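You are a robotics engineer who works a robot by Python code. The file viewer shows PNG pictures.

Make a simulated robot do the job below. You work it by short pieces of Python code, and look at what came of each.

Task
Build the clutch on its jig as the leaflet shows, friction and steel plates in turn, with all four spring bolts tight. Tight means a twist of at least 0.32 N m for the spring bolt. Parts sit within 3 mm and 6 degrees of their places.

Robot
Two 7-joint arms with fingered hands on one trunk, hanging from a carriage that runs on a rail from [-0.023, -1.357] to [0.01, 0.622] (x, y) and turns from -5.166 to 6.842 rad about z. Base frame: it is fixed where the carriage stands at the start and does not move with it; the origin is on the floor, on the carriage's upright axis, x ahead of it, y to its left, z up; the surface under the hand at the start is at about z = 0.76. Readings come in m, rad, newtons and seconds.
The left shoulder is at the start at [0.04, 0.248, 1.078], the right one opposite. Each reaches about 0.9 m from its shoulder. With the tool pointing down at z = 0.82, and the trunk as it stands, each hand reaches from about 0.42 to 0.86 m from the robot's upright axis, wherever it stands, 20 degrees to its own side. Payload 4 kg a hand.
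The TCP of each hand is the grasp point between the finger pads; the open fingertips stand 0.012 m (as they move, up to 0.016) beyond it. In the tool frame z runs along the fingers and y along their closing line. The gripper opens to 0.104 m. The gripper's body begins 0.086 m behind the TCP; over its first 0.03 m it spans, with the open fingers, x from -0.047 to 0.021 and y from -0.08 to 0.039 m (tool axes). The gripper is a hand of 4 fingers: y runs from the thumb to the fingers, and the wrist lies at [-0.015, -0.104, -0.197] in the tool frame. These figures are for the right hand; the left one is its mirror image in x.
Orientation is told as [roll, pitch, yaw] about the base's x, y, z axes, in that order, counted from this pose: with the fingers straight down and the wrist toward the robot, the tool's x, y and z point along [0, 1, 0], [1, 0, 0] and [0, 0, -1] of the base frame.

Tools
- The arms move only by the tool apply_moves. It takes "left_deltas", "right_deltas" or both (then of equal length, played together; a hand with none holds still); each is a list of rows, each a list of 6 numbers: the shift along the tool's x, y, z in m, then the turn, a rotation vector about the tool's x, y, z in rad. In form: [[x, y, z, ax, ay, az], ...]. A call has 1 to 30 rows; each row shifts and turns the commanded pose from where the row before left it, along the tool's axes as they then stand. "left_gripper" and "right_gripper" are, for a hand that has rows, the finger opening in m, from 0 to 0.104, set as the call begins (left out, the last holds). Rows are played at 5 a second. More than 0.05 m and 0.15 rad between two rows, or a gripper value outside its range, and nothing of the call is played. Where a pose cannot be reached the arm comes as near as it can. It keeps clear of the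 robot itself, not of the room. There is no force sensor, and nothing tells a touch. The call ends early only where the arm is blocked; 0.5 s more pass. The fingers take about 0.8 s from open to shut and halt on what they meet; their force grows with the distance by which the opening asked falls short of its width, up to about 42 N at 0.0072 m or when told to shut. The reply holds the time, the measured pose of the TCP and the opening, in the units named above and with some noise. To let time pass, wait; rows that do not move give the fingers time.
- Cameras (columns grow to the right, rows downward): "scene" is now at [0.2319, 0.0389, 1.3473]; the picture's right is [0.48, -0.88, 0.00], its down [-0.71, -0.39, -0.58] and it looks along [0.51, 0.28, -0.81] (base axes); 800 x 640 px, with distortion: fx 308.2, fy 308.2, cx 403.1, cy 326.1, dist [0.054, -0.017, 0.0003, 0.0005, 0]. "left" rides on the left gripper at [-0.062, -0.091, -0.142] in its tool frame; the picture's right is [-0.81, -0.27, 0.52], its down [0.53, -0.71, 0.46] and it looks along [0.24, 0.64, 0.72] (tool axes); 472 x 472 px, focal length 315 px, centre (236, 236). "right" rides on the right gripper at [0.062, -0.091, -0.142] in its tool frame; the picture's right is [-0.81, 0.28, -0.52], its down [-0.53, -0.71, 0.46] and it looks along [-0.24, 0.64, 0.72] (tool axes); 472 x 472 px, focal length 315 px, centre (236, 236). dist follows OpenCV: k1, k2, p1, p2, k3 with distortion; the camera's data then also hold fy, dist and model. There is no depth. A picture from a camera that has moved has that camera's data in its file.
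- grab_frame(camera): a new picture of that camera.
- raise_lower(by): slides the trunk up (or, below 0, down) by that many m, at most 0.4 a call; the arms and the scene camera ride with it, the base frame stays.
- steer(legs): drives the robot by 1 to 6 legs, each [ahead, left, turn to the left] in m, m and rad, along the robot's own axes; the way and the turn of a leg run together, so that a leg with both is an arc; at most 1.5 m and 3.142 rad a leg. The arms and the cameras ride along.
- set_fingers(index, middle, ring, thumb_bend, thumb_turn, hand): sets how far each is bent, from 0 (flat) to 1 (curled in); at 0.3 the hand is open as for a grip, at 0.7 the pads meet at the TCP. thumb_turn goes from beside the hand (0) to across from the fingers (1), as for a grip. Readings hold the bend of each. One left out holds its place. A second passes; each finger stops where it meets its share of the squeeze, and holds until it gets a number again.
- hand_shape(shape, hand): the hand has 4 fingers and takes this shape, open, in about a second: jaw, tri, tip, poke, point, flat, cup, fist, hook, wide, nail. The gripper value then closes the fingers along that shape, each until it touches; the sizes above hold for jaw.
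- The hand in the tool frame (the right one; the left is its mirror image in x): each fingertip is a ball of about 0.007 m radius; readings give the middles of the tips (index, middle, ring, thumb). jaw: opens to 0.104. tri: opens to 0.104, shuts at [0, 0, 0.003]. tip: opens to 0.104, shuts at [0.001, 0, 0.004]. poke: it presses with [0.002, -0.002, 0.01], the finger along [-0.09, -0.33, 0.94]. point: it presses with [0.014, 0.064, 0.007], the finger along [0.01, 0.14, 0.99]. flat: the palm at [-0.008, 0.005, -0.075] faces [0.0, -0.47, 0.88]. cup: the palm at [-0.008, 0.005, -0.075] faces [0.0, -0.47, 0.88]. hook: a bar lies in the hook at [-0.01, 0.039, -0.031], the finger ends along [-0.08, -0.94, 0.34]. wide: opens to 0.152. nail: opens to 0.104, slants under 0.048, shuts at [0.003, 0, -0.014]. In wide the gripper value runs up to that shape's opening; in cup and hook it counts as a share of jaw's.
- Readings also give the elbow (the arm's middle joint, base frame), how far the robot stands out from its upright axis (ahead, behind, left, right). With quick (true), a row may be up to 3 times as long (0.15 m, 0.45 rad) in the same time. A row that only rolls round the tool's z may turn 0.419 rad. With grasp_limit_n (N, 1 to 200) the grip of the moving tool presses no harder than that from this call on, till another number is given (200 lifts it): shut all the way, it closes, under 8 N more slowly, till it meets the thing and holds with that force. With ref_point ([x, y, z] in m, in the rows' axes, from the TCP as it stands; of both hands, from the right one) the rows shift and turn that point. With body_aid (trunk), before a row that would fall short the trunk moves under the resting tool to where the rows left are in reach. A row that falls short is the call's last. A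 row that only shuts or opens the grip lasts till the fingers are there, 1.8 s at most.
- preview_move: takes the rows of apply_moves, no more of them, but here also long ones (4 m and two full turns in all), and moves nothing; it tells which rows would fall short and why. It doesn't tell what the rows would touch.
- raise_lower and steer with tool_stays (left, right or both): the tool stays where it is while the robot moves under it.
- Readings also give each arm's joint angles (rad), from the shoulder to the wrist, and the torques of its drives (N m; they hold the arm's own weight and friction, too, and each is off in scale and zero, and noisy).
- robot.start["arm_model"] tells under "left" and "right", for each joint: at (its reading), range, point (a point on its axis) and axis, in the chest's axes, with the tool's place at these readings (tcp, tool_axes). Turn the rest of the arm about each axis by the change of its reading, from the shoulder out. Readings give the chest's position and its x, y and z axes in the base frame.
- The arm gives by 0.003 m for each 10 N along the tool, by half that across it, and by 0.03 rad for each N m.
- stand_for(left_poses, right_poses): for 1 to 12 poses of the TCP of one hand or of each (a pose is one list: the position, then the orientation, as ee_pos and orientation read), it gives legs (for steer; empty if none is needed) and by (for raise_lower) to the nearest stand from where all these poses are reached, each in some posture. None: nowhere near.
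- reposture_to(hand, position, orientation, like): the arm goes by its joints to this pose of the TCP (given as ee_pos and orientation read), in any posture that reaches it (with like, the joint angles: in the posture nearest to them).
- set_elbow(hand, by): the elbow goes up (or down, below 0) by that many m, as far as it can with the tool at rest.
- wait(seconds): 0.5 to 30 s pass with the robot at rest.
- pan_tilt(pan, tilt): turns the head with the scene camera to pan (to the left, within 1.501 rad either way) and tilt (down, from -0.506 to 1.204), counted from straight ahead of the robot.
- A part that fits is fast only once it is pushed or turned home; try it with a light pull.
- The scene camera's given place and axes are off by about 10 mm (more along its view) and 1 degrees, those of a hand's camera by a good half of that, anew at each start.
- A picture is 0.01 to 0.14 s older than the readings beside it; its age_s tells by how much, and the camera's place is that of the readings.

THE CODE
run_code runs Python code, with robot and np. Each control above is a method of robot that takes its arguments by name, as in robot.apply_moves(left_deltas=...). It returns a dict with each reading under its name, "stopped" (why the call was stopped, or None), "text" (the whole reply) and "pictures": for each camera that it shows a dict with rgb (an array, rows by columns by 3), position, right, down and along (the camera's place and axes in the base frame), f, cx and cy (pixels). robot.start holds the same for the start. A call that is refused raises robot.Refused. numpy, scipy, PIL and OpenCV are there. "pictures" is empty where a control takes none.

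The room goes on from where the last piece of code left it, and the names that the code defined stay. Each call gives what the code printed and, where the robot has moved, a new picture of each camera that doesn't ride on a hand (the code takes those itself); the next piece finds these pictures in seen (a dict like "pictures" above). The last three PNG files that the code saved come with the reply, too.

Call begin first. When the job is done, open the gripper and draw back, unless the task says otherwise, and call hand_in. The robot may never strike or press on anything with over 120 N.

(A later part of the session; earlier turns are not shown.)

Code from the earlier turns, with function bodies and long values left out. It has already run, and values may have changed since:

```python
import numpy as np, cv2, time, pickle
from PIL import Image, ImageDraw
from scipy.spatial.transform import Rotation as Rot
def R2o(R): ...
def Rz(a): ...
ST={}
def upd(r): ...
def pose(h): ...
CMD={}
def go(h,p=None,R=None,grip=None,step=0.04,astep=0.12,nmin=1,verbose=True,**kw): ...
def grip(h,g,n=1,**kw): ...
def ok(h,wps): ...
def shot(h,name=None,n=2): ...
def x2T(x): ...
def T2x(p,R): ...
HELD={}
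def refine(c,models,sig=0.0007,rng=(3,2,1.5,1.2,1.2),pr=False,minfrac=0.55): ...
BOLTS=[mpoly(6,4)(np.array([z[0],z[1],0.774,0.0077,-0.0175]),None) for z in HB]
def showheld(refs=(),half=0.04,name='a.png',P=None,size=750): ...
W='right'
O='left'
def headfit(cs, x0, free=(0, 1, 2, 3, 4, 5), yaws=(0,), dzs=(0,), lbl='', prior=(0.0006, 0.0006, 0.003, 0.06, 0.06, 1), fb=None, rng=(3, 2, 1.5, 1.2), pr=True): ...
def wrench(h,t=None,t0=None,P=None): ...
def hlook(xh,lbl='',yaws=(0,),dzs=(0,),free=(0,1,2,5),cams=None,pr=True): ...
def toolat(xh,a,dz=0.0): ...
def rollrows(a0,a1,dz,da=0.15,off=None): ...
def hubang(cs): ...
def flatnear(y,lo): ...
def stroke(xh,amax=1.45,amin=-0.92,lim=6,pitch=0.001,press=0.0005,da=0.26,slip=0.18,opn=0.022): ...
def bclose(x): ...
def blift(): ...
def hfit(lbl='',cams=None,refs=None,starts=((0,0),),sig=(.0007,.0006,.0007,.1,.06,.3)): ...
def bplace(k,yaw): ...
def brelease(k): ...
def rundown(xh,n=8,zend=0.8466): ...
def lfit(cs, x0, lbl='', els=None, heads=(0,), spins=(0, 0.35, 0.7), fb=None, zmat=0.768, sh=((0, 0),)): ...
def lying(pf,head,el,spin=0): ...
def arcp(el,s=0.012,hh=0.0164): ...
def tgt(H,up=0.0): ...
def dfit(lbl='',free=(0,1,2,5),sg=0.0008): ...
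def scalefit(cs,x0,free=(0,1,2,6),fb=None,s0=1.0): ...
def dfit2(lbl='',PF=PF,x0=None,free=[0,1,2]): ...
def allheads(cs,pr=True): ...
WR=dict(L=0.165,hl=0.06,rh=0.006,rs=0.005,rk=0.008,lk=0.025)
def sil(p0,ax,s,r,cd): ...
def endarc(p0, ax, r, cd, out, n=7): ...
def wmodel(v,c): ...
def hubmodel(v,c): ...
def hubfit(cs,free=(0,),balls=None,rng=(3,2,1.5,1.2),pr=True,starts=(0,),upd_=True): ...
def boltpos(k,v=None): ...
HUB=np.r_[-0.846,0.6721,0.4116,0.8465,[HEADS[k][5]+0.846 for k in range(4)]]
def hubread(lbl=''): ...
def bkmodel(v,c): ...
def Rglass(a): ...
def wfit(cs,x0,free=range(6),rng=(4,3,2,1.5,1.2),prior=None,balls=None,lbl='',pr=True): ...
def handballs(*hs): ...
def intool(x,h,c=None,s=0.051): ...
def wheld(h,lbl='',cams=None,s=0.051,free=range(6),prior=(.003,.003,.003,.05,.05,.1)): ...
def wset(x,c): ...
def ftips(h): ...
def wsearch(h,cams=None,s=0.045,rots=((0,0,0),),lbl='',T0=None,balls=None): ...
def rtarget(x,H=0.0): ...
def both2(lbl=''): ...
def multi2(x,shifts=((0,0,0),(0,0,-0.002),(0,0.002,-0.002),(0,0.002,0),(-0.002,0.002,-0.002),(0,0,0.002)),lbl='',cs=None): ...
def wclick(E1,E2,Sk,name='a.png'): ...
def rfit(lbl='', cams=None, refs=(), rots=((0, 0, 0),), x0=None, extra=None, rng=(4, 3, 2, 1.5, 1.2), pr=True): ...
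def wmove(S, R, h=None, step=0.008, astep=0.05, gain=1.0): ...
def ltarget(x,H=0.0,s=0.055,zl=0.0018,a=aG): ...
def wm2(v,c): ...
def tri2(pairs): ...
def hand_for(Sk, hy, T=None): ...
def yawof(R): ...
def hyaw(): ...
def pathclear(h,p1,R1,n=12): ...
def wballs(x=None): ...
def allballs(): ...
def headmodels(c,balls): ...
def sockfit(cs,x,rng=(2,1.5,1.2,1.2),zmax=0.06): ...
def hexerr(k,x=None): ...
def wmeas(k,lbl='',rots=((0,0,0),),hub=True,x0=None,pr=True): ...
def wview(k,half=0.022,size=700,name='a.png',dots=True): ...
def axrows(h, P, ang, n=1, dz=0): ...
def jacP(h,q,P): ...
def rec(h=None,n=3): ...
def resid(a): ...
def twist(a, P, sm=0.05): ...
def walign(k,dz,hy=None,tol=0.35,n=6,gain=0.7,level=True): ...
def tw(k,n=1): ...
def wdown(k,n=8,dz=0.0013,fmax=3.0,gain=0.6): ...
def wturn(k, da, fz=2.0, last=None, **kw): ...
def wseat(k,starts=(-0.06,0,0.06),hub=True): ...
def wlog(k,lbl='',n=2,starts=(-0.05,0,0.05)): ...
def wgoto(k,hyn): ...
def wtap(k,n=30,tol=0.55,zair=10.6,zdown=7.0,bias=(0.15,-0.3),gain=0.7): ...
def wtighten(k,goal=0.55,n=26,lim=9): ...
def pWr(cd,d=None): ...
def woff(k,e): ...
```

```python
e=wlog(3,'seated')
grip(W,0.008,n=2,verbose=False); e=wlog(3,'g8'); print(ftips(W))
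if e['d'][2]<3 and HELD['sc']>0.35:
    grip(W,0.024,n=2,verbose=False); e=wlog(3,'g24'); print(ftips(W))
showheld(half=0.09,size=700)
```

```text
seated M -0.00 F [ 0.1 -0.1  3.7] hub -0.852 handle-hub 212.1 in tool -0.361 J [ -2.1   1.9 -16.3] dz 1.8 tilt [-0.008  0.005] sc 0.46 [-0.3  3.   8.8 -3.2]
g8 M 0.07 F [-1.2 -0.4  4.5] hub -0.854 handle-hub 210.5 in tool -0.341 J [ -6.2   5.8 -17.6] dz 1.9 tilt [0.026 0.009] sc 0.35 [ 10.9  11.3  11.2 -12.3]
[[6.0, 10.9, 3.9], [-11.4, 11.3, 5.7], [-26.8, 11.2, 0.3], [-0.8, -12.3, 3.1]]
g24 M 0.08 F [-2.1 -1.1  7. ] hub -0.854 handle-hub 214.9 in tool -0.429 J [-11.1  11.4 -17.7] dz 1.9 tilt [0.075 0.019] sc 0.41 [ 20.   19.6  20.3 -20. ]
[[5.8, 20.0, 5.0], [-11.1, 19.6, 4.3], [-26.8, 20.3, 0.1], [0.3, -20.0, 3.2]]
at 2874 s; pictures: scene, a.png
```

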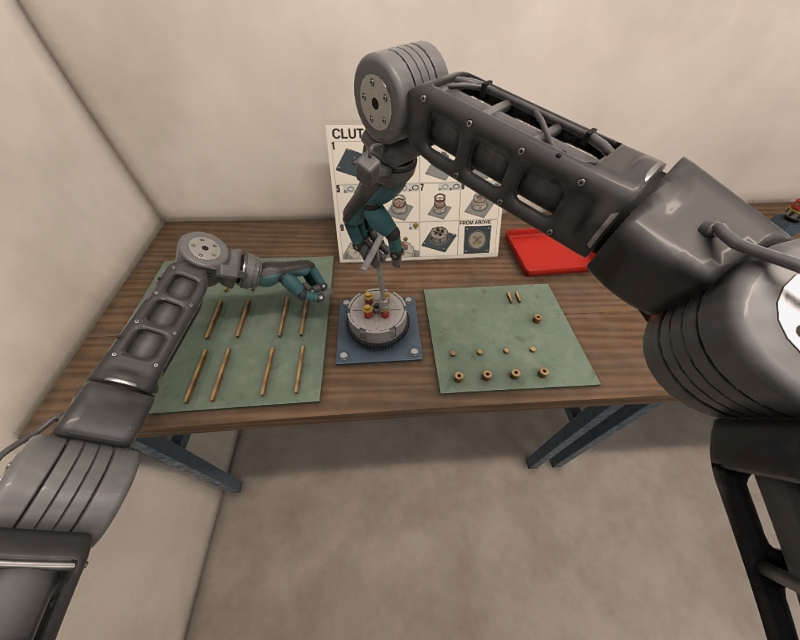

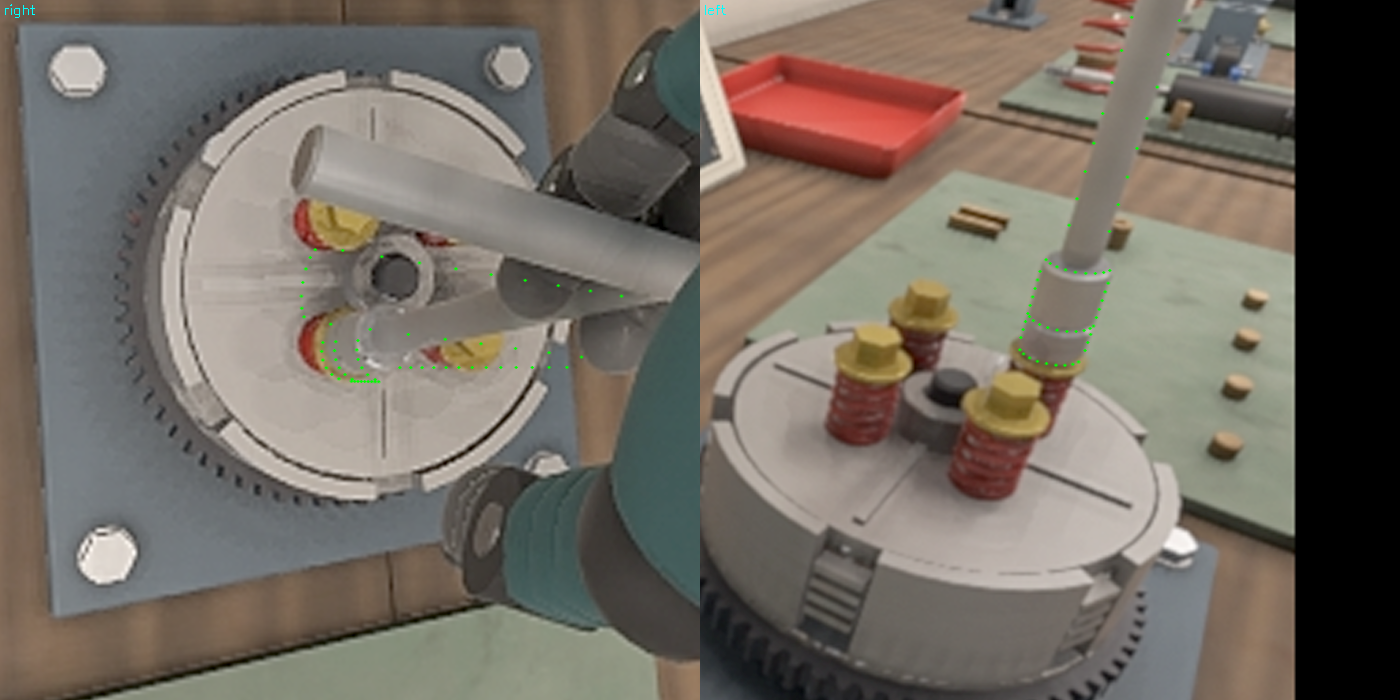

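```python
src='''
def wseatwide(k,tilts,yaws):
    cs=[refine(shot(h),BOLTS) for h in (W,O)]; hb=handballs(O,W); Sk=boltpos(k)+[0.0,-0.0003,0.0019]; res_=[]
    for t in tilts:
        for y in yaws:
            z=np.array([t[0],t[1],1.]); z/=np.linalg.norm(z); xx=Rz(y)[:,0]; xx-=z*(xx@z); xx/=np.linalg.norm(xx)
            x=wfit(cs,T2x(Sk,np.stack([xx,np.cross(z,xx),z],1)),free=[3,4,5],balls=hb,pr=False,rng=(6,4,3,2,1.5))
            x=wfit(cs,x,balls=hb,pr=False,rng=(1.5,1.2,1.2,1.2),prior=(.0003,.0003,.0003,.05,.05,.1)); res_.append((HELD['sc'],x,HELD['cs']))
    res_.sort(key=lambda a:-a[0]); HELD['sc'],x,HELD['cs']=res_[0]; HELD['x']=x; HELD['xs']=x; wset(x,cs[0]); HELD['d']=(x[:3]-boltpos(k))*1000
    for a in res_[:3]: R=x2T(a[1])[1]; print('sc %.2f'%a[0],np.round(R[:2,2],3),'yaw %.3f'%yawof(R))
'''
open('/workdir/runs/start0/lib32.py','a').write(src); exec(src)
wseatwide(3,[(0.07,b) for b in (0.03,0.06,0.09,0.12)],[2.75,2.82,2.89,2.96])
p,R=HELD['T']; print('J',np.round((p+R[:,2]*WR['L'])*1000,1),'S',np.round(p*1000,1),yawof(R),np.round(tw(3,n=2),2))
showheld(half=0.09,size=700)
sc_=robot.grab_frame(camera='scene')['pictures']['scene']
Image.fromarray(np.hstack([HELD['cs'][0]['rgb'][120:420,100:400].repeat(2,0).repeat(2,1),cv2.resize(sc_['rgb'][190:340,300:450],(600,600),interpolation=cv2.INTER_CUBIC)])).save('b.png')
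```

```text
sc 0.48 [0.061 0.081] yaw 2.796
sc 0.48 [0.061 0.081] yaw 2.796
sc 0.48 [0.061 0.081] yaw 2.796
J [ -4.1  16.6 -21. ] S [  4.5  53.5 113.5] -0.32117625873239036 [-1.92 -0.67  6.62  0.   -0.01  0.1 ]
at 2874 s; pictures: scene, a.png, b.png
```

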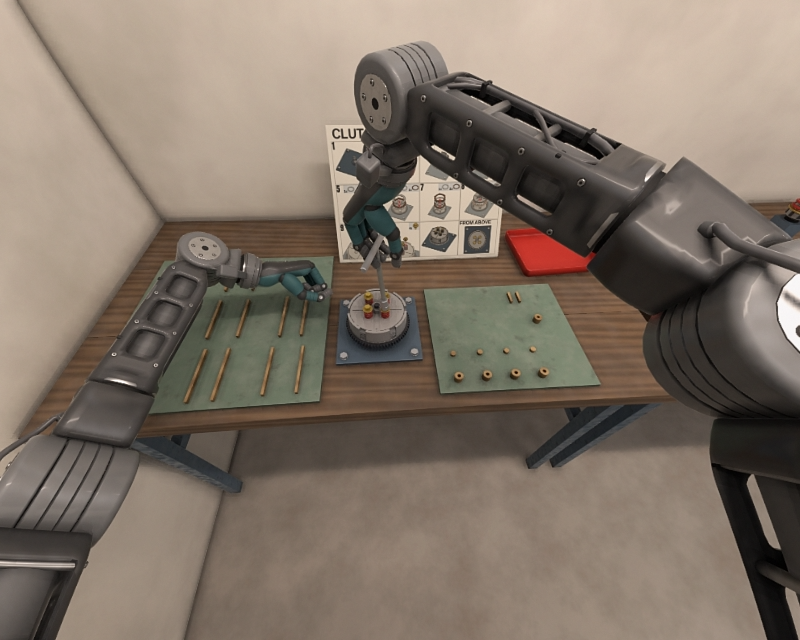

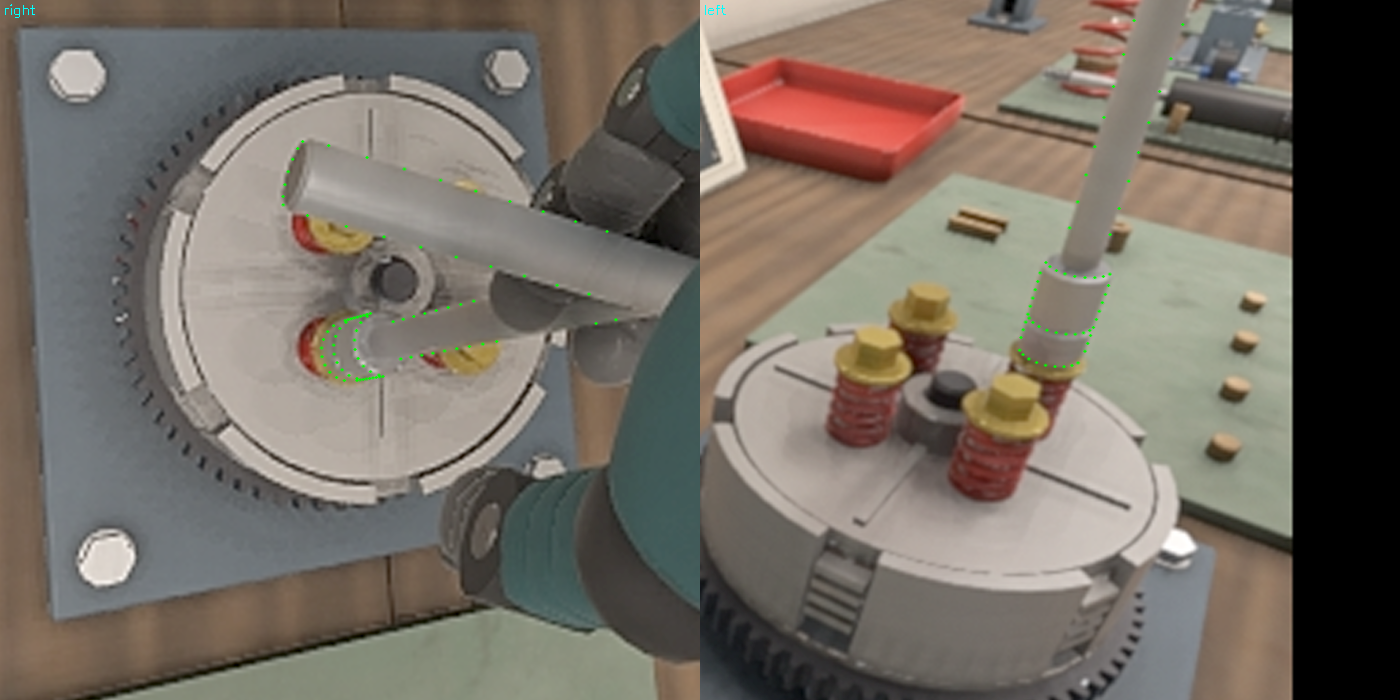

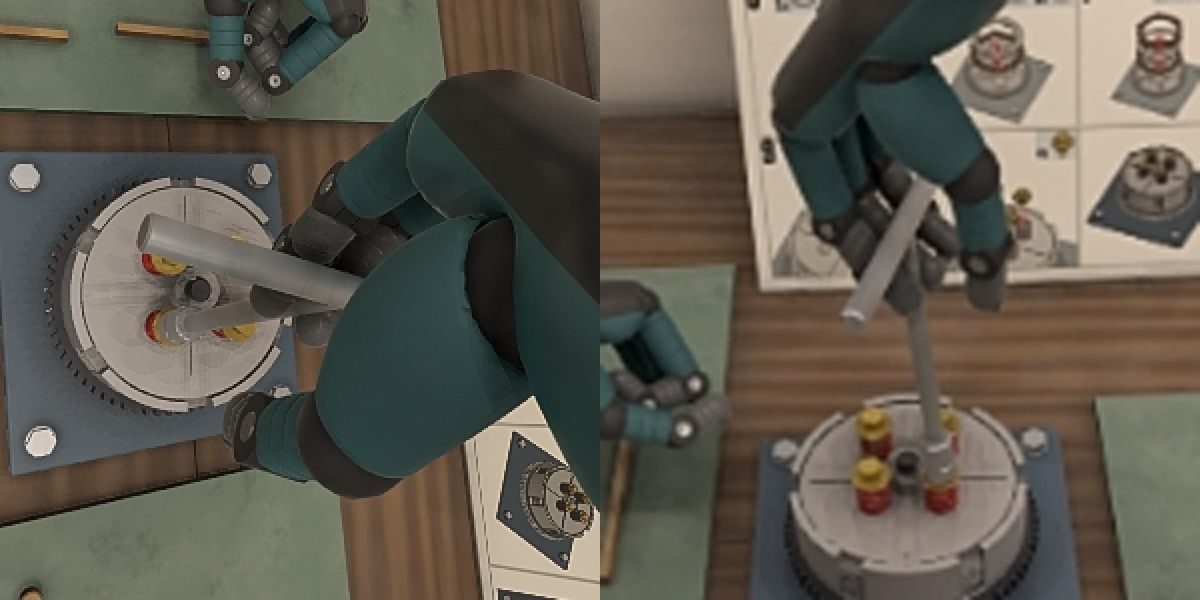

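```python
src='''
def wseat(k,starts=(-0.06,0,0.06),hub=True):
    xw=HELD['x'].copy(); raw=[shot(h) for h in (W,O)]; cs=[refine(c,BOLTS) for c in raw]; pt,Rt=cs[0]['tool']
    p0,R0_=HELD['T']; HELD['x']=T2x(pt+Rt@p0,Rt@R0_); bl=allballs()
    if hub: hubfit(cs,free=(0,),balls=bl,pr=False,starts=(-0.02,0,0.02))
    cs=[refine(c,headmodels(c,bl),minfrac=0.45,rng=(2,1.5,1.2,1.2)) for c in cs]; pt,Rt=cs[0]['tool']
    hb=handballs(O,W); Sk=boltpos(k)+[0.0001,-0.0003,0.0019]; Jw=pt+Rt@(p0+R0_[:,2]*WR['L']); best=None; y0=yawof(Rt@R0_)
    pw,Rw=x2T(xw); cand=[(Jw,y0+s) for s in starts]+[(pw+Rw[:,2]*WR['L'],yawof(Rw)),(Sk+[0,0,WR['L']],yawof(Rw))]
    for Jc,y in cand:
        z=Jc-Sk; z/=np.linalg.norm(z); xx=Rz(y)[:,0]; xx-=z*(xx@z); xx/=np.linalg.norm(xx)
        x=wfit(cs,T2x(Sk,np.stack([xx,np.cross(z,xx),z],1)),free=[3,4,5],balls=hb,pr=False,rng=(6,4,3,2,1.5))
        x=wfit(cs,x,balls=hb,pr=False,rng=(1.5,1.2,1.2,1.2),prior=(.0003,.0003,.0003,.05,.05,.1))
        if best is None or HELD['sc']>best[0]: best=(HELD['sc'],x,HELD['cs'])
    HELD['sc'],x,HELD['cs']=best; HELD['x']=x; HELD['xs']=x; wset(x,cs[0]); HELD['d']=(x[:3]-boltpos(k))*1000
    return HELD['d']
def wpeel(k,Rgoal,da=0.05,fz=1.5,last=None,gain=0.6,dz=0):
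    c=[c for c in HELD['cs'] if c['cam']==W][0]; pt,Rt=c['tool']; p,R=x2T(HELD['x']); J=p+R[:,2]*WR['L']
    sh=np.r_[-(J-p)[:2]*gain,dz]; sh[:2]*=min(1,0.004/max(1e-9,np.hypot(*sh[:2])))
    if last is not None: sh[2]+=np.clip((last['w'][2]-fz)*0.00025,-0.0006,0.0015)
    p0,Ra=CMD[W]; rv=Rot.from_matrix(Rgoal@Ra.T).as_rotvec(); a=np.linalg.norm(rv); Q=Rot.from_rotvec(rv*min(1,da/max(a,1e-9))).as_matrix()
    go(W,J+Q@(p0-J)+sh,Q@Ra,astep=0.04,step=0.003,verbose=False); return a
def inS(): p,R=HELD['T']; return np.round(p*1000,1)
'''
open('/workdir/runs/start0/lib32.py','a').write(src); exec(src)
e=dict(w=tw(3))
for i in range(4):
    wpeel(3,CMD[W][1],last=e); e=wlog(3,'up%d'%i,starts=(-0.04,0,0.04))
    if np.hypot(*x2T(HELD['x'])[1][:2,2])<0.02 or HELD['sc']<0.33: break
print(inS()); showheld(half=0.09,size=700)
```

```text
up0 M 0.05 F [-1.2 -0.2 -0.1] hub -0.853 handle-hub 208.2 in tool -0.304 J [ -3.7  15.8 -20.3] dz 2.5 tilt [0.042 0.061] sc 0.49 [ 20.   18.6  19.  -20. ]
up1 M 0.02 F [-0.9  0.3  1.3] hub -0.849 handle-hub 208.4 in tool -0.311 J [ -4.2  14.8 -20. ] dz 2.2 tilt [0.03  0.027] sc 0.46 [ 19.1  18.6  18.9 -20. ]
up2 M -0.00 F [-0.3  0.3 -0.2] hub -0.852 handle-hub 209.0 in tool -0.313 J [ -3.3  14.2 -20. ] dz 2.3 tilt [0.003 0.009] sc 0.47 [ 18.8  18.6  19.7 -20. ]
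[  5.3  63.3 110.5]
at 2879 s; pictures: scene, a.png
```

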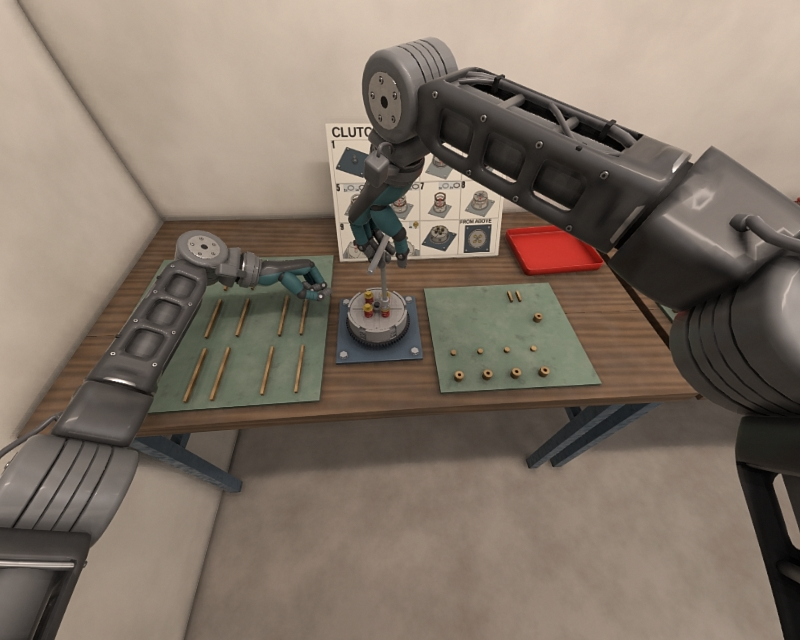

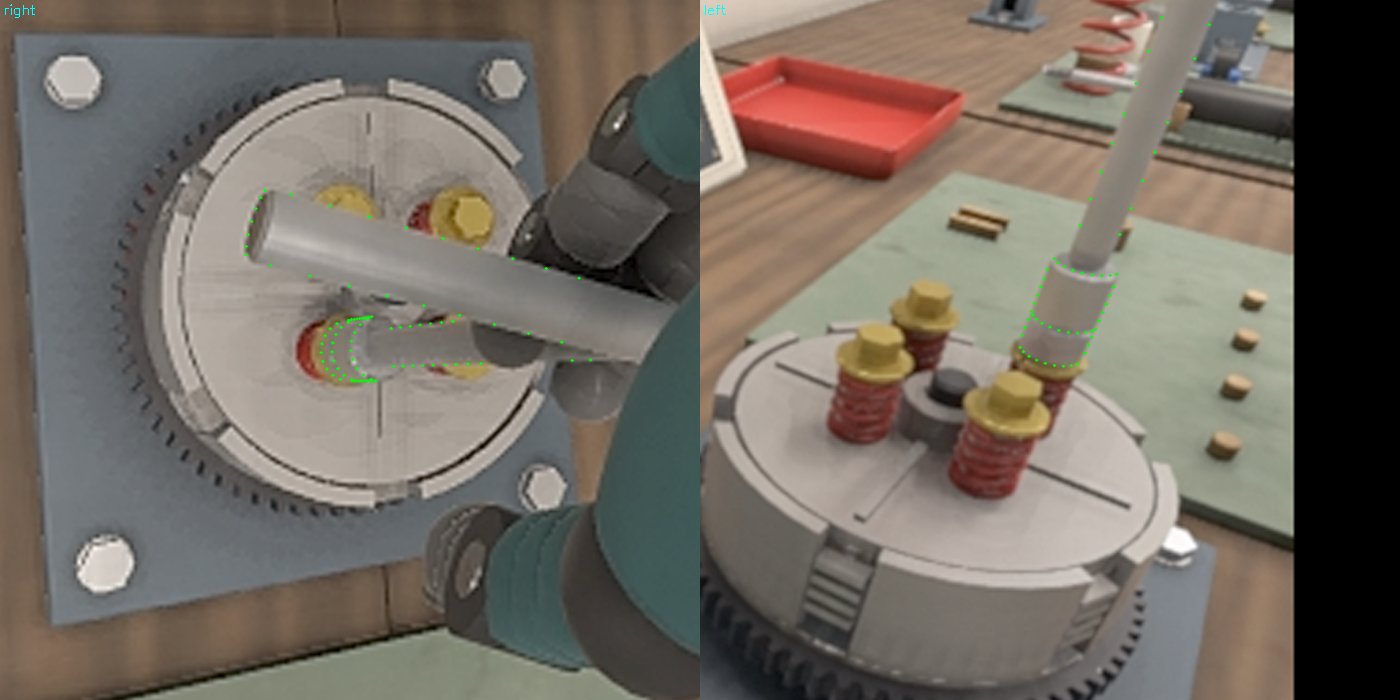

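```python
def Tin(J,dirn,th):
    z=-np.array(dirn,float); z/=np.linalg.norm(z); xx=np.array([np.cos(th),np.sin(th),0]); xx-=z*(xx@z); xx/=np.linalg.norm(xx)
    return np.array(J)-z*WR['L'],np.stack([xx,np.cross(z,xx),z],1)
hy3=hyaw(); pg,Rg=hand_for(boltpos(3)+[0,0,0.0019],hy3,Tin([-0.003,0.012,-0.018],[-0.0,-0.12,1],-0.05)); print(pg,R2o(Rg)); pathclear(W,pg,Rg)
if ok(W,[(pg,Rg)]):
    for i in range(13):
        a=wpeel(3,Rg,last=e,fz=1.8); e=wlog(3,'p%d'%i,starts=(-0.04,0,0.04)); print('     S',inS(),'left %.2f'%a)
        if a<0.05 or HELD['sc']<0.33 or e['d'][2]>3.5 or np.hypot(*e['w'][:2])>4: break
showheld(half=0.09,size=700)
```

```text
[0.6473 0.3875 0.9687] [ 0.     -0.1194  1.1755]
right ikerr 0.000 zmin 0.942 (end 0.949) clear 0.127 (end 0.131) margin 0.56
p0 M -0.00 F [-0.6  0.1 -0.2] hub -0.854 handle-hub 209.9 in tool -0.310 J [ -3.7  14.5 -20.6] dz 2.4 tilt [0.01  0.011] sc 0.49 [ 19.   18.6  19.7 -20. ]
     S [  3.5  57.6 112.1] left 0.56
p1 M -0.02 F [-0.3 -0.2  1.8] hub -0.845 handle-hub 209.8 in tool -0.287 J [ -2.9  15.3 -20.9] dz 1.9 tilt [-0.005  0.005] sc 0.49 [ 19.1  18.6  19.7 -20. ]
     S [  2.5  54.7 113. ] left 0.51
p2 M -0.04 F [-0.8 -0.4  0.5] hub -0.849 handle-hub 209.2 in tool -0.251 J [ -3.1  16.9 -21.6] dz 2.6 tilt [0.001 0.008] sc 0.47 [ 19.1  18.6  20.2 -20. ]
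     S [  1.5  49.7 114.1] left 0.46
p3 M 0.00 F [-0.5 -0.4  3.9] hub -0.848 handle-hub 208.9 in tool -0.220 J [ -2.3  17.5 -22.1] dz 2.0 tilt [-0.006  0.011] sc 0.53 [ 19.1  19.   20.4 -20. ]
     S [  0.3  44.2 115. ] left 0.41
p4 M -0.02 F [-0.9 -0.4  2.4] hub -0.849 handle-hub 207.2 in tool -0.167 J [ -2.4  19.  -21.5] dz 1.9 tilt [0.001 0.009] sc 0.51 [ 19.4  19.   19.9 -20. ]
     S [ -0.1  39.8 116.6] left 0.36
p5 M -0.03 F [-0.7 -0.4 -0.1] hub -0.852 handle-hub 207.3 in tool -0.144 J [ -3.1  20.1 -21.7] dz 2.1 tilt [0.007 0.007] sc 0.51 [ 20.6  19.   19.2 -20. ]
     S [ -0.8  35.  117.2] left 0.31
p6 M 0.02 F [-0.9 -0.5  2. ] hub -0.853 handle-hub 207.3 in tool -0.126 J [ -2.9  20.  -22.5] dz 2.2 tilt [0.014 0.011] sc 0.50 [ 17.4  18.3  19.1 -20. ]
     S [ -0.5  28.6 116.9] left 0.26
p7 M -0.03 F [-0.8 -1.2  2.6] hub -0.855 handle-hub 208.0 in tool -0.105 J [ -2.4  21.  -22.1] dz 1.9 tilt [-0.002  0.005] sc 0.49 [ 18.5  18.3  19.3 -20. ]
     S [ -1.7  24.9 117.6] left 0.21
p8 M 0.00 F [-1.3 -2.1  1.6] hub -0.855 handle-hub 209.3 in tool -0.110 J [ -2.4  21.3 -22.1] dz 2.1 tilt [-0.    -0.002] sc 0.49 [ 18.5  19.6  20.3 -20. ]
     S [ -1.8  20.7 117.6] left 0.16
p9 M -0.06 F [-1.5 -2.6  1.7] hub -0.853 handle-hub 210.6 in tool -0.105 J [ -2.3  21.2 -22.6] dz 2.0 tilt [0.001 0.001] sc 0.52 [ 18.5  19.3  19.6 -20. ]
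     S [ -2.2  13.8 116.9] left 0.11
p10 M -0.11 F [-1.8 -3.5  1.6] hub -0.853 handle-hub 212.3 in tool -0.110 J [ -2.7  21.7 -22.6] dz 2.1 tilt [ 0.005 -0.002] sc 0.50 [ 18.5  19.3  20.  -20. ]
     S [ -2.2   9.4 116.6] left 0.06
p11 M -0.06 F [-1.3 -3.6  1.1] hub -0.852 handle-hub 210.2 in tool -0.068 J [ -2.5  23.  -22.7] dz 2.2 tilt [0.001 0.007] sc 0.52 [ 19.   19.3  18.5 -20. ]
     S [ -2.8   7.7 116.2] left 0.01
at 2896 s; pictures: scene, a.png
```

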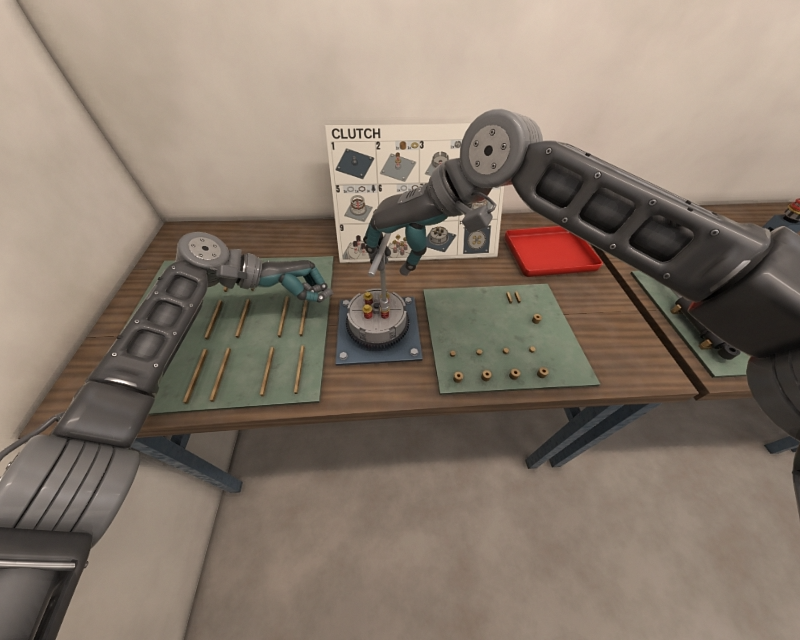

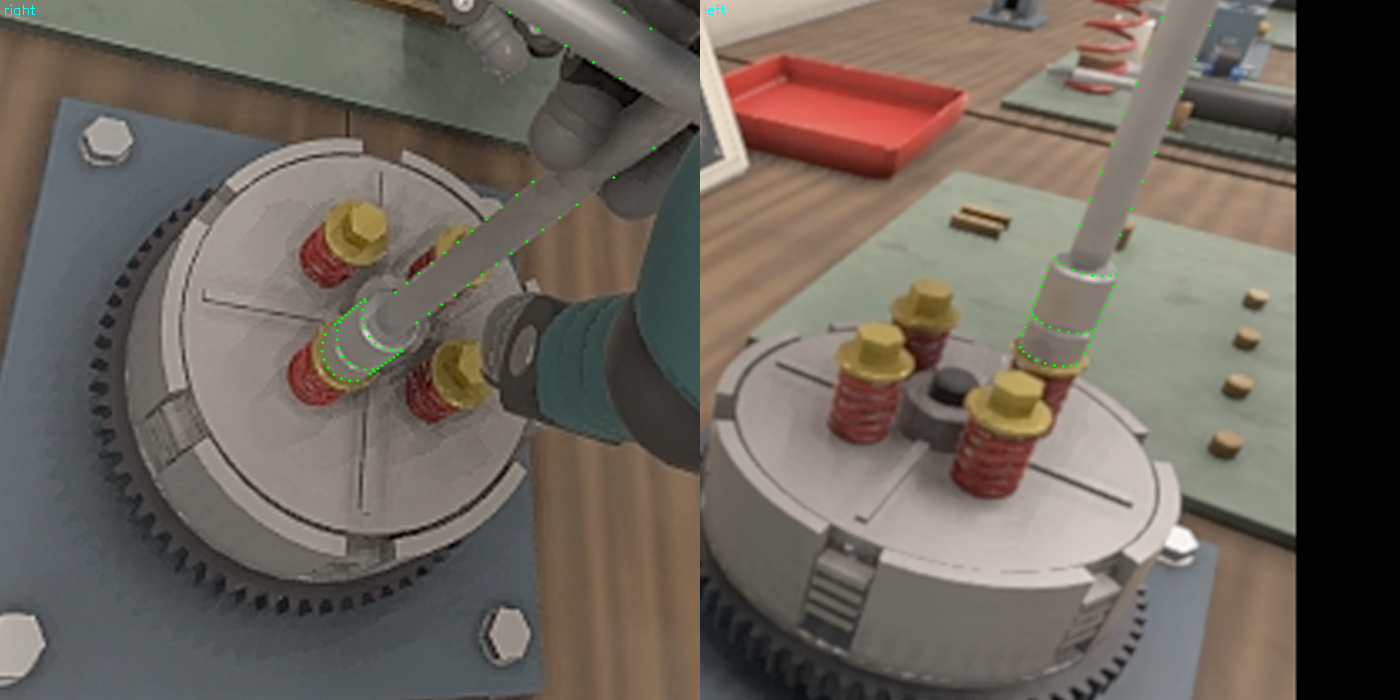

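```python
pg2,Rg2=hand_for(boltpos(3)+[0,0,0.0019],hyaw(),Tin([-0.003,0.021,-0.022],[0.0,0.03,1],-0.09))
for i in range(4):
    a=wpeel(3,Rg2,last=e,fz=1.8); e=wlog(3,'b%d'%i,starts=(-0.04,0,0.04)); print('     S',inS(),'left %.2f'%a)
    if a<0.05: break
print(ST['right_bend'])
b0=ST['right_bend'][0]
for b in (b0-0.05,b0-0.11):
    upd(robot.set_fingers(index=round(b,3),hand=W)); e=wlog(3,'index %.2f'%b,starts=(-0.04,0,0.04)); print('     S',inS(),ftips(W),ST['right_bend'])
    if HELD['sc']<0.33 or e['d'][2]>3.5: break
showheld(half=0.09,size=700); Image.fromarray(HELD['cs'][0]['rgb'].repeat(2,0).repeat(2,1)).save('b.png')
```

```text
b0 M -0.10 F [-1.8 -2.6  2.3] hub -0.850 handle-hub 210.9 in tool -0.086 J [ -2.6  22.8 -22.4] dz 2.2 tilt [0.004 0.005] sc 0.52 [ 21.   19.7  20.  -20. ]
     S [ -2.2  13.8 117.1] left 0.15
b1 M -0.02 F [-0.9 -1.9  1. ] hub -0.850 handle-hub 210.5 in tool -0.086 J [ -2.2  21.2 -21.8] dz 2.1 tilt [0.001 0.002] sc 0.52 [ 20.1  20.2  19.1 -20. ]
     S [ -2.7  19.6 117.8] left 0.10
b2 M -0.01 F [-0.1 -0.4 -0. ] hub -0.847 handle-hub 209.9 in tool -0.084 J [ -2.2  21.3 -22. ] dz 2.1 tilt [-0.003  0.004] sc 0.54 [ 19.1  20.2  19.7 -20. ]
     S [ -2.8  26.2 117.6] left 0.05
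b3 M -0.07 F [-0.4 -0.1  0.4] hub -0.845 handle-hub 212.0 in tool -0.124 J [ -2.2  19.8 -22.2] dz 2.0 tilt [-0.002 -0.005] sc 0.56 [ 19.1  19.   21.  -20. ]
     S [ -2.5  25.6 117.4] left 0.00
[0.61, 0.6, 0.61, 0.6, 1.0]
index 0.56 M -0.03 F [-0.4 -0.6  0.9] hub -0.846 handle-hub 206.4 in tool -0.025 J [ -2.4  23.1 -21.9] dz 2.2 tilt [0.007 0.014] sc 0.52 [ 23.3  20.7  21.  -20. ]
     S [ -2.4  26.1 117.7] [[6.0, 23.3, 3.9], [-11.9, 20.7, 4.9], [-27.7, 21.0, -0.1], [0.3, -20.0, 3.2]] [0.58, 0.59, 0.61, 0.6, 1.0]
index 0.50 M -0.00 F [-0.7 -1.   1.7] hub -0.850 handle-hub 205.4 in tool -0.002 J [ -3.2  23.9 -22.1] dz 2.2 tilt [0.013 0.015] sc 0.50 [ 25.4  21.7  20.5 -20. ]
     S [ -2.6  26.3 117.6] [[5.7, 25.4, 3.0], [-13.0, 21.7, 3.9], [-27.5, 20.5, 0.4], [0.3, -20.0, 3.2]] [0.57, 0.58, 0.6, 0.6, 1.0]
at 2904 s; pictures: scene, a.png, b.png
```

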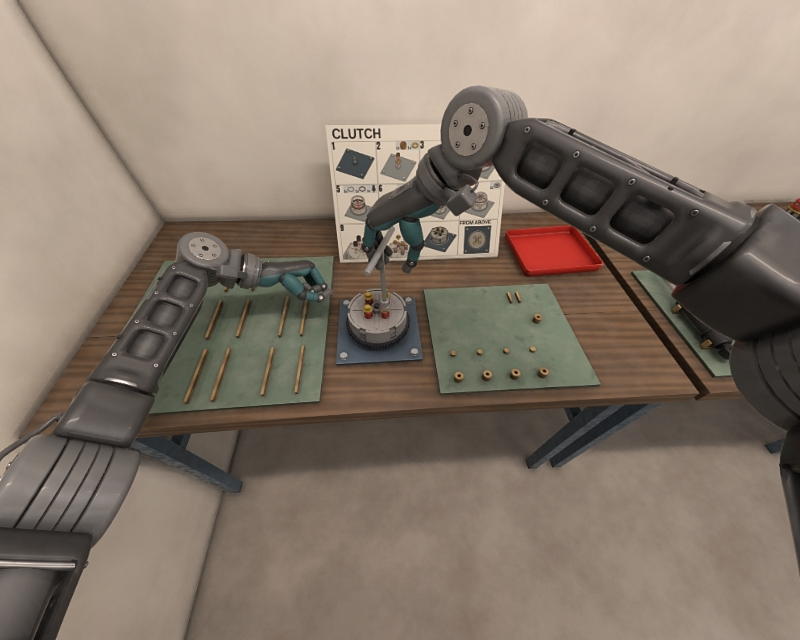

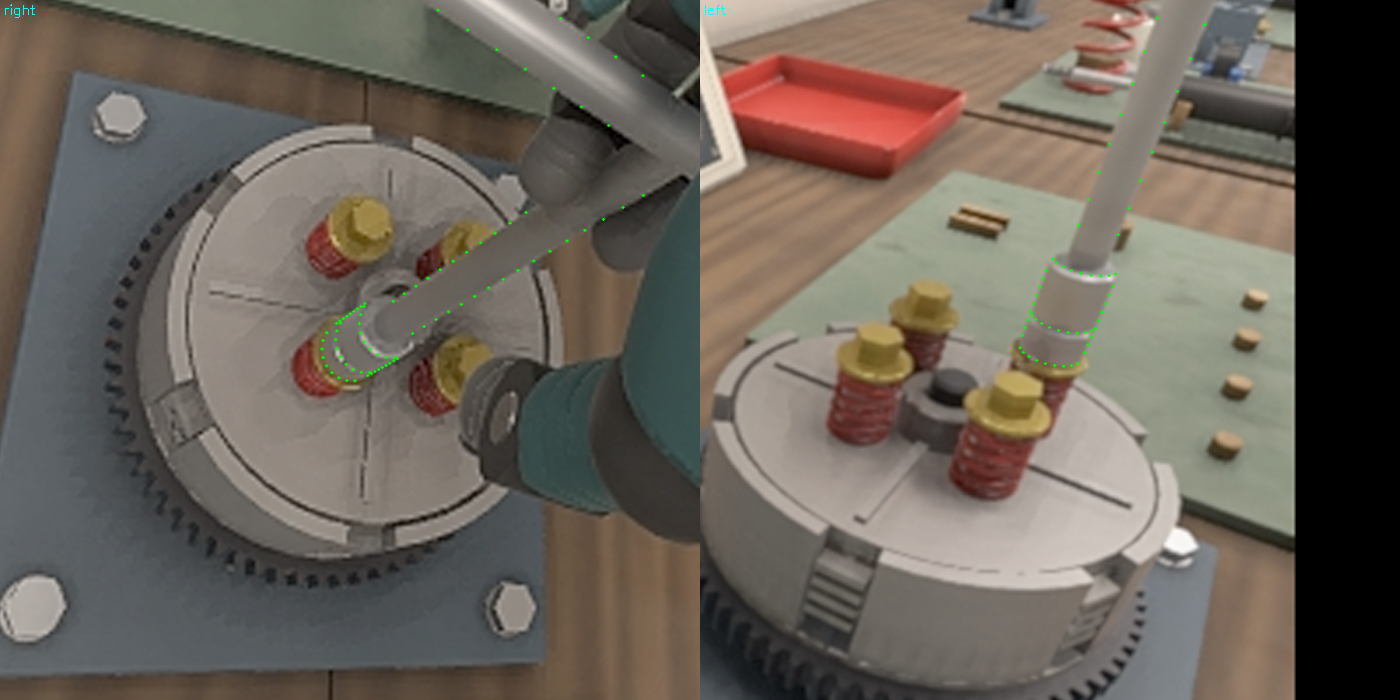

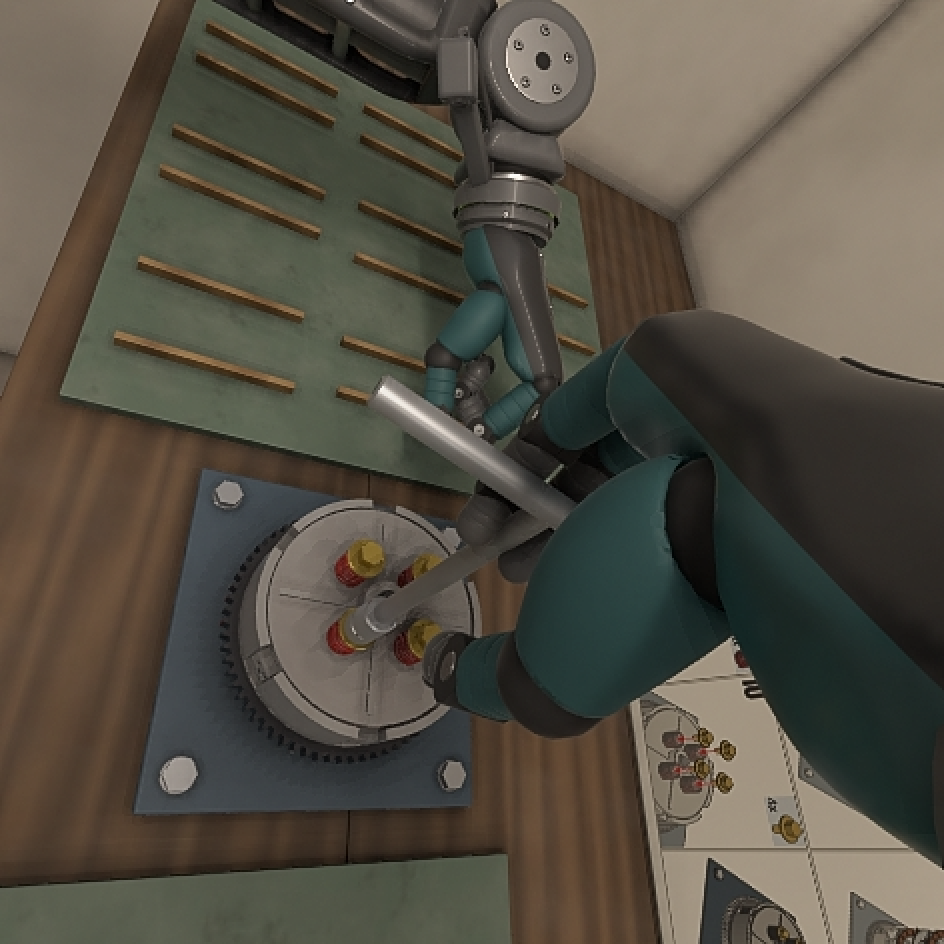

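```python
grip(W,0.024,n=2,verbose=False); e=wlog(3,'g24',starts=(-0.06,0,0.06))
pg2,Rg2=hand_for(boltpos(3)+[0,0,0.0019],hyaw(),Tin([-0.003,0.019,-0.021],[0.0,0.12,1],-0.1))
for i in range(2):
    a=wpeel(3,Rg2,last=e,fz=1.8); e=wlog(3,'b%d'%i,starts=(-0.04,0,0.04))
for g in (0.018,0.012,0.006,0.0):
    # the fingers carry the shaft 3 mm inward, so the hand goes 3 mm outward
    p,R=HELD['T']; yv=CMD[W][1][:,1].copy(); yv[2]=0; Rw=x2T(HELD['x'])[1]
    go(W,CMD[W][0]+yv*0.003-np.r_[Rw[:2,2],0]*0.14*0.6+[0,0,np.clip((e['w'][2]-1.8)*0.00025,-0.0006,0.0015)+(0 if e['d'][2]<2.5 else -0.0008)],grip=g,nmin=2,verbose=False)
    e=wlog(3,'g%.3f'%g,starts=(-0.04,0,0.04)); print('     S',inS())
    if HELD['sc']<0.33 or e['d'][2]>3.8: break
showheld(half=0.09,size=700)
```

```text
g24 M -0.05 F [0.2 0.1 1.5] hub -0.850 handle-hub 181.7 in tool 0.410 J [ -0.2   8.  -21.2] dz 2.3 tilt [-0.047 -0.076] sc 0.48 [ 19.   18.9  19.6 -20.2]
b0 M -0.03 F [-0.1 -0.3  2. ] hub -0.850 handle-hub 177.5 in tool 0.431 J [ -1.7   7.7 -21. ] dz 2.3 tilt [-0.026 -0.061] sc 0.52 [ 19.   18.9  19.6 -20.2]
b1 M -0.06 F [0.1 0.  1.6] hub -0.848 handle-hub 177.7 in tool 0.377 J [ -2.3   8.7 -22.5] dz 2.2 tilt [-0.008 -0.033] sc 0.51 [ 19.   18.9  19.6 -20.2]
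g0.018 M -0.03 F [ 0.  -0.1  1.8] hub -0.848 handle-hub 176.9 in tool 0.393 J [ -2.1   6.  -22.5] dz 2.0 tilt [-0.005 -0.011] sc 0.55 [ 16.8  15.6  17.3 -16.7]
     S [ -2.3  15.2 116.9]
g0.012 M 0.01 F [-0.  -0.1  1.6] hub -0.847 handle-hub 173.8 in tool 0.444 J [ -3.1   2.4 -21.8] dz 1.8 tilt [ 0.003 -0.011] sc 0.51 [ 13.1  13.3  14.6 -13.8]
     S [ -2.4  11.1 117.7]
g0.006 M -0.03 F [ 0.1 -0.2  1.4] hub -0.843 handle-hub 178.4 in tool 0.363 J [ -2.5   3.9 -21.3] dz 1.8 tilt [0.006 0.03 ] sc 0.50 [ 5.7  9.8  4.9 -5.9]
     S [ -4.2   7.4 118.3]
g0.000 M -0.02 F [ 0.1 -0.2  1.6] hub -0.843 handle-hub 178.8 in tool 0.354 J [ -2.5   3.1 -21.9] dz 2.2 tilt [0.012 0.025] sc 0.52 [ 5.   9.1  3.3 -5.9]
     S [ -3.1   6.9 117.7]
at 2913 s; pictures: scene, a.png
```

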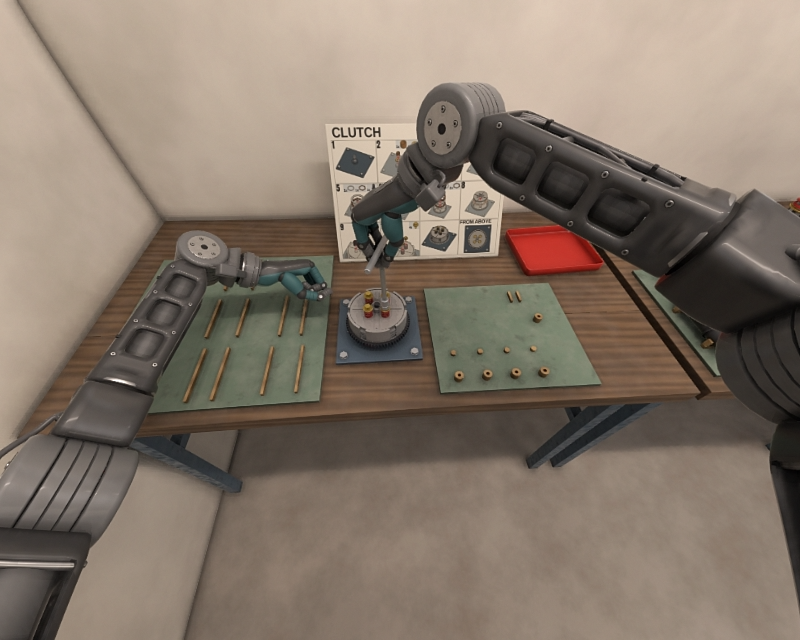

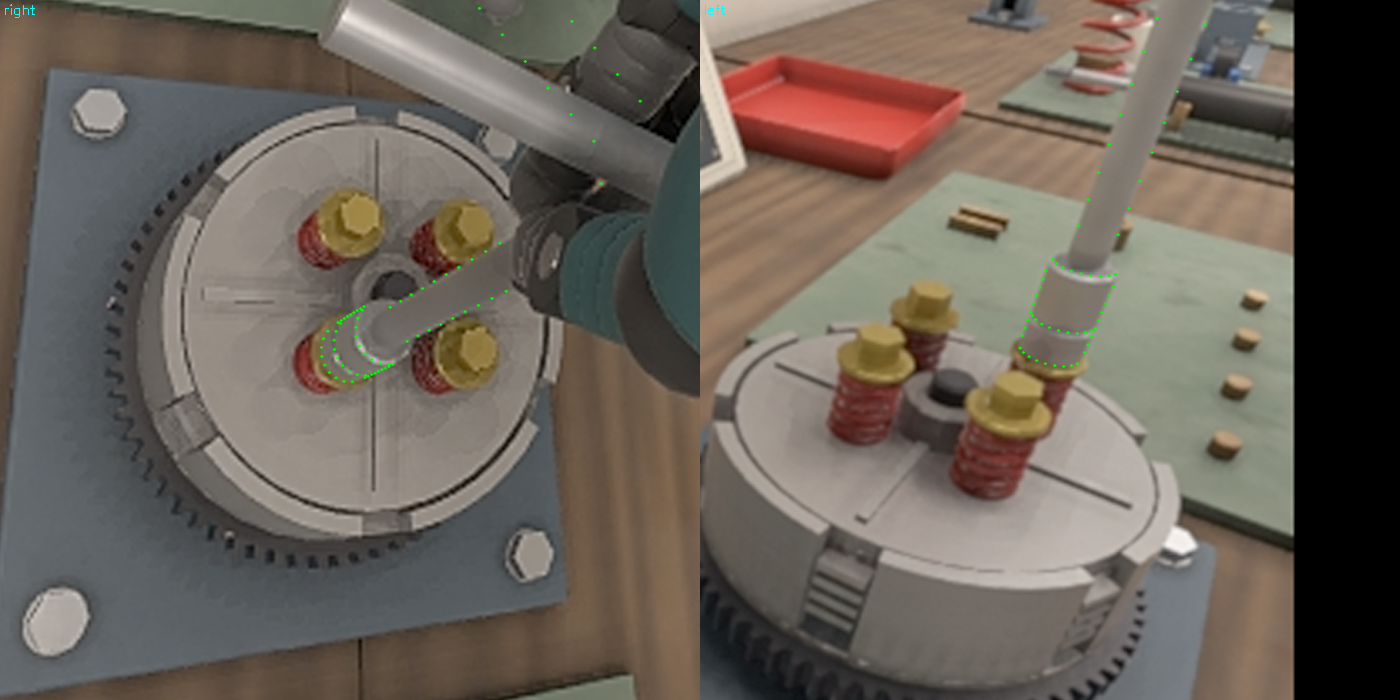

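```python
wseatwide(3,[(0.01,0.025),(0.0,0.0)],[2.6,2.68,2.76,2.84,2.92]); e=wlog(3,'refit',starts=(0,)); print(inS())
showheld(half=0.09,size=700)
```

```text
sc 0.50 [0.024 0.026] yaw 2.771
sc 0.50 [0.025 0.026] yaw 2.772
sc 0.50 [0.025 0.026] yaw 2.772
refit M -0.00 F [ 0.2 -0.1  1.6] hub -0.845 handle-hub 207.2 in tool -0.140 J [ -3.5   3.7 -22. ] dz 2.4 tilt [0.021 0.025] sc 0.52 [ 5.   9.1  3.3 -5.9]
[ -3.    6.8 117.7]
at 2914 s; pictures: scene, a.png
```

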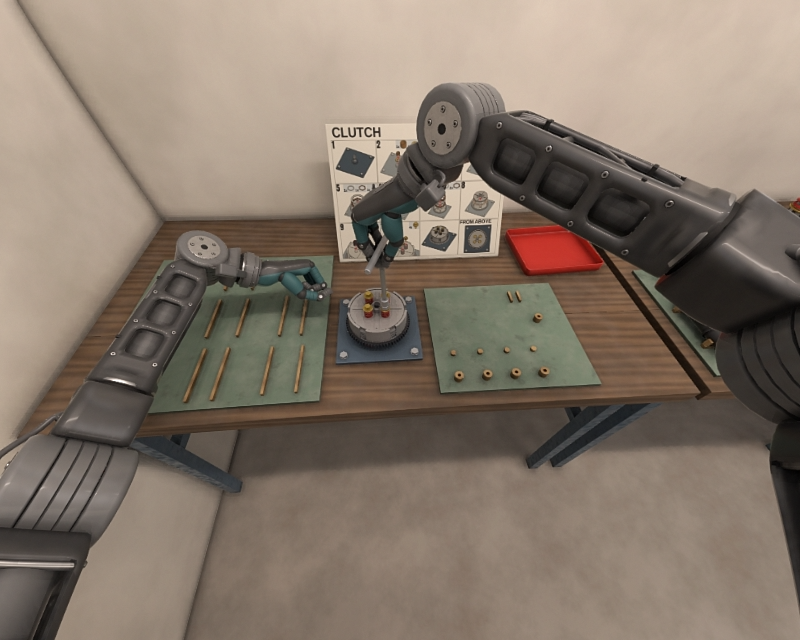

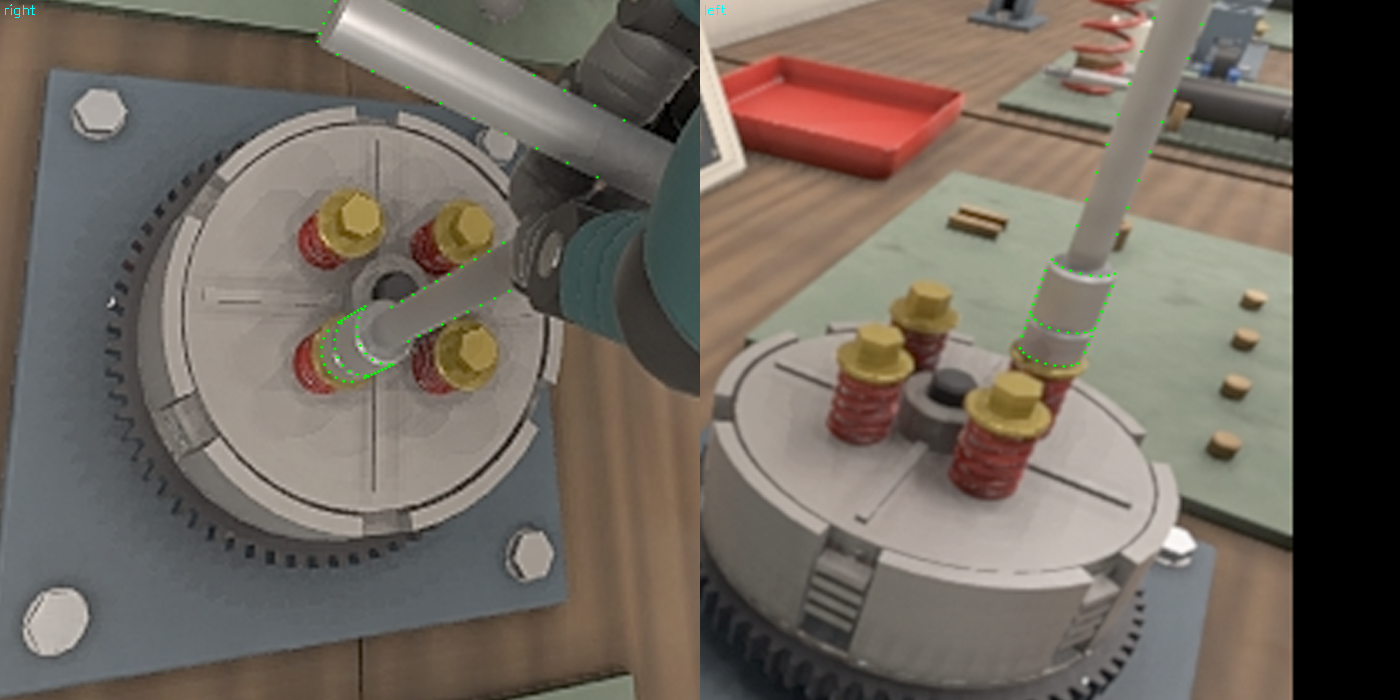

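```python
grip(W,0.014,n=2,verbose=False); e=wlog(3,'g14',starts=(-0.06,0,0.06)); print(inS())
TN=Tin([-0.0025,0.0,-0.009],[-0.02,0.08,1],0.03)
if abs(e['w'][2]-1.6)<2 and HELD['sc']>0.4:
    pg,Rg=hand_for(boltpos(3)+[0,0,0.0019],e['hy'],TN); print(pg-pose(W)[0],R2o(Rg))
    c=HELD['cs'][0]; CMD[W]=(c['tool'][0].copy(),c['tool'][1].copy()); p0,Ra=CMD[W]
    for s_ in (0.5,1.0):
        go(W,p0+(pg-p0)*s_,Rot.from_rotvec(Rot.from_matrix(Rg@Ra.T).as_rotvec()*s_).as_matrix()@Ra,step=0.003,astep=0.04,verbose=False)
        wset(HELD['x'],dict(tool=pose(W))); e=wlog(3,'mv',starts=(-0.06,0,0.06)); print(inS())
showheld(half=0.09,size=700)
```

```text
g14 M -0.02 F [ 0.  -0.   1.6] hub -0.846 handle-hub 207.0 in tool -0.134 J [ -3.3   0.5 -22.3] dz 2.1 tilt [0.007 0.004] sc 0.53 [ 8.7 14.4  9.2 -9.6]
[ -3.    6.9 117.2]
[ 0.0006 -0.0009  0.0131] [0.02   0.0798 1.2277]
mv M -0.03 F [ 0.2 -0.1  1.4] hub -0.846 handle-hub 206.8 in tool -0.052 J [ -2.7   1.1 -15.4] dz 1.9 tilt [0.012 0.013] sc 0.51 [ 8.7 14.4  9.2 -9.6]
[ -3.1   7.5 124.1]
mv M -0.01 F [ 0.1 -0.   1.7] hub -0.847 handle-hub 207.0 in tool 0.028 J [-2.9 -0.6 -7.9] dz 2.0 tilt [0.003 0.001] sc 0.52 [ 12.9  14.4  14.8 -13.3]
[ -5.5   9.7 131.4]
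at 2918 s; pictures: scene, a.png
```

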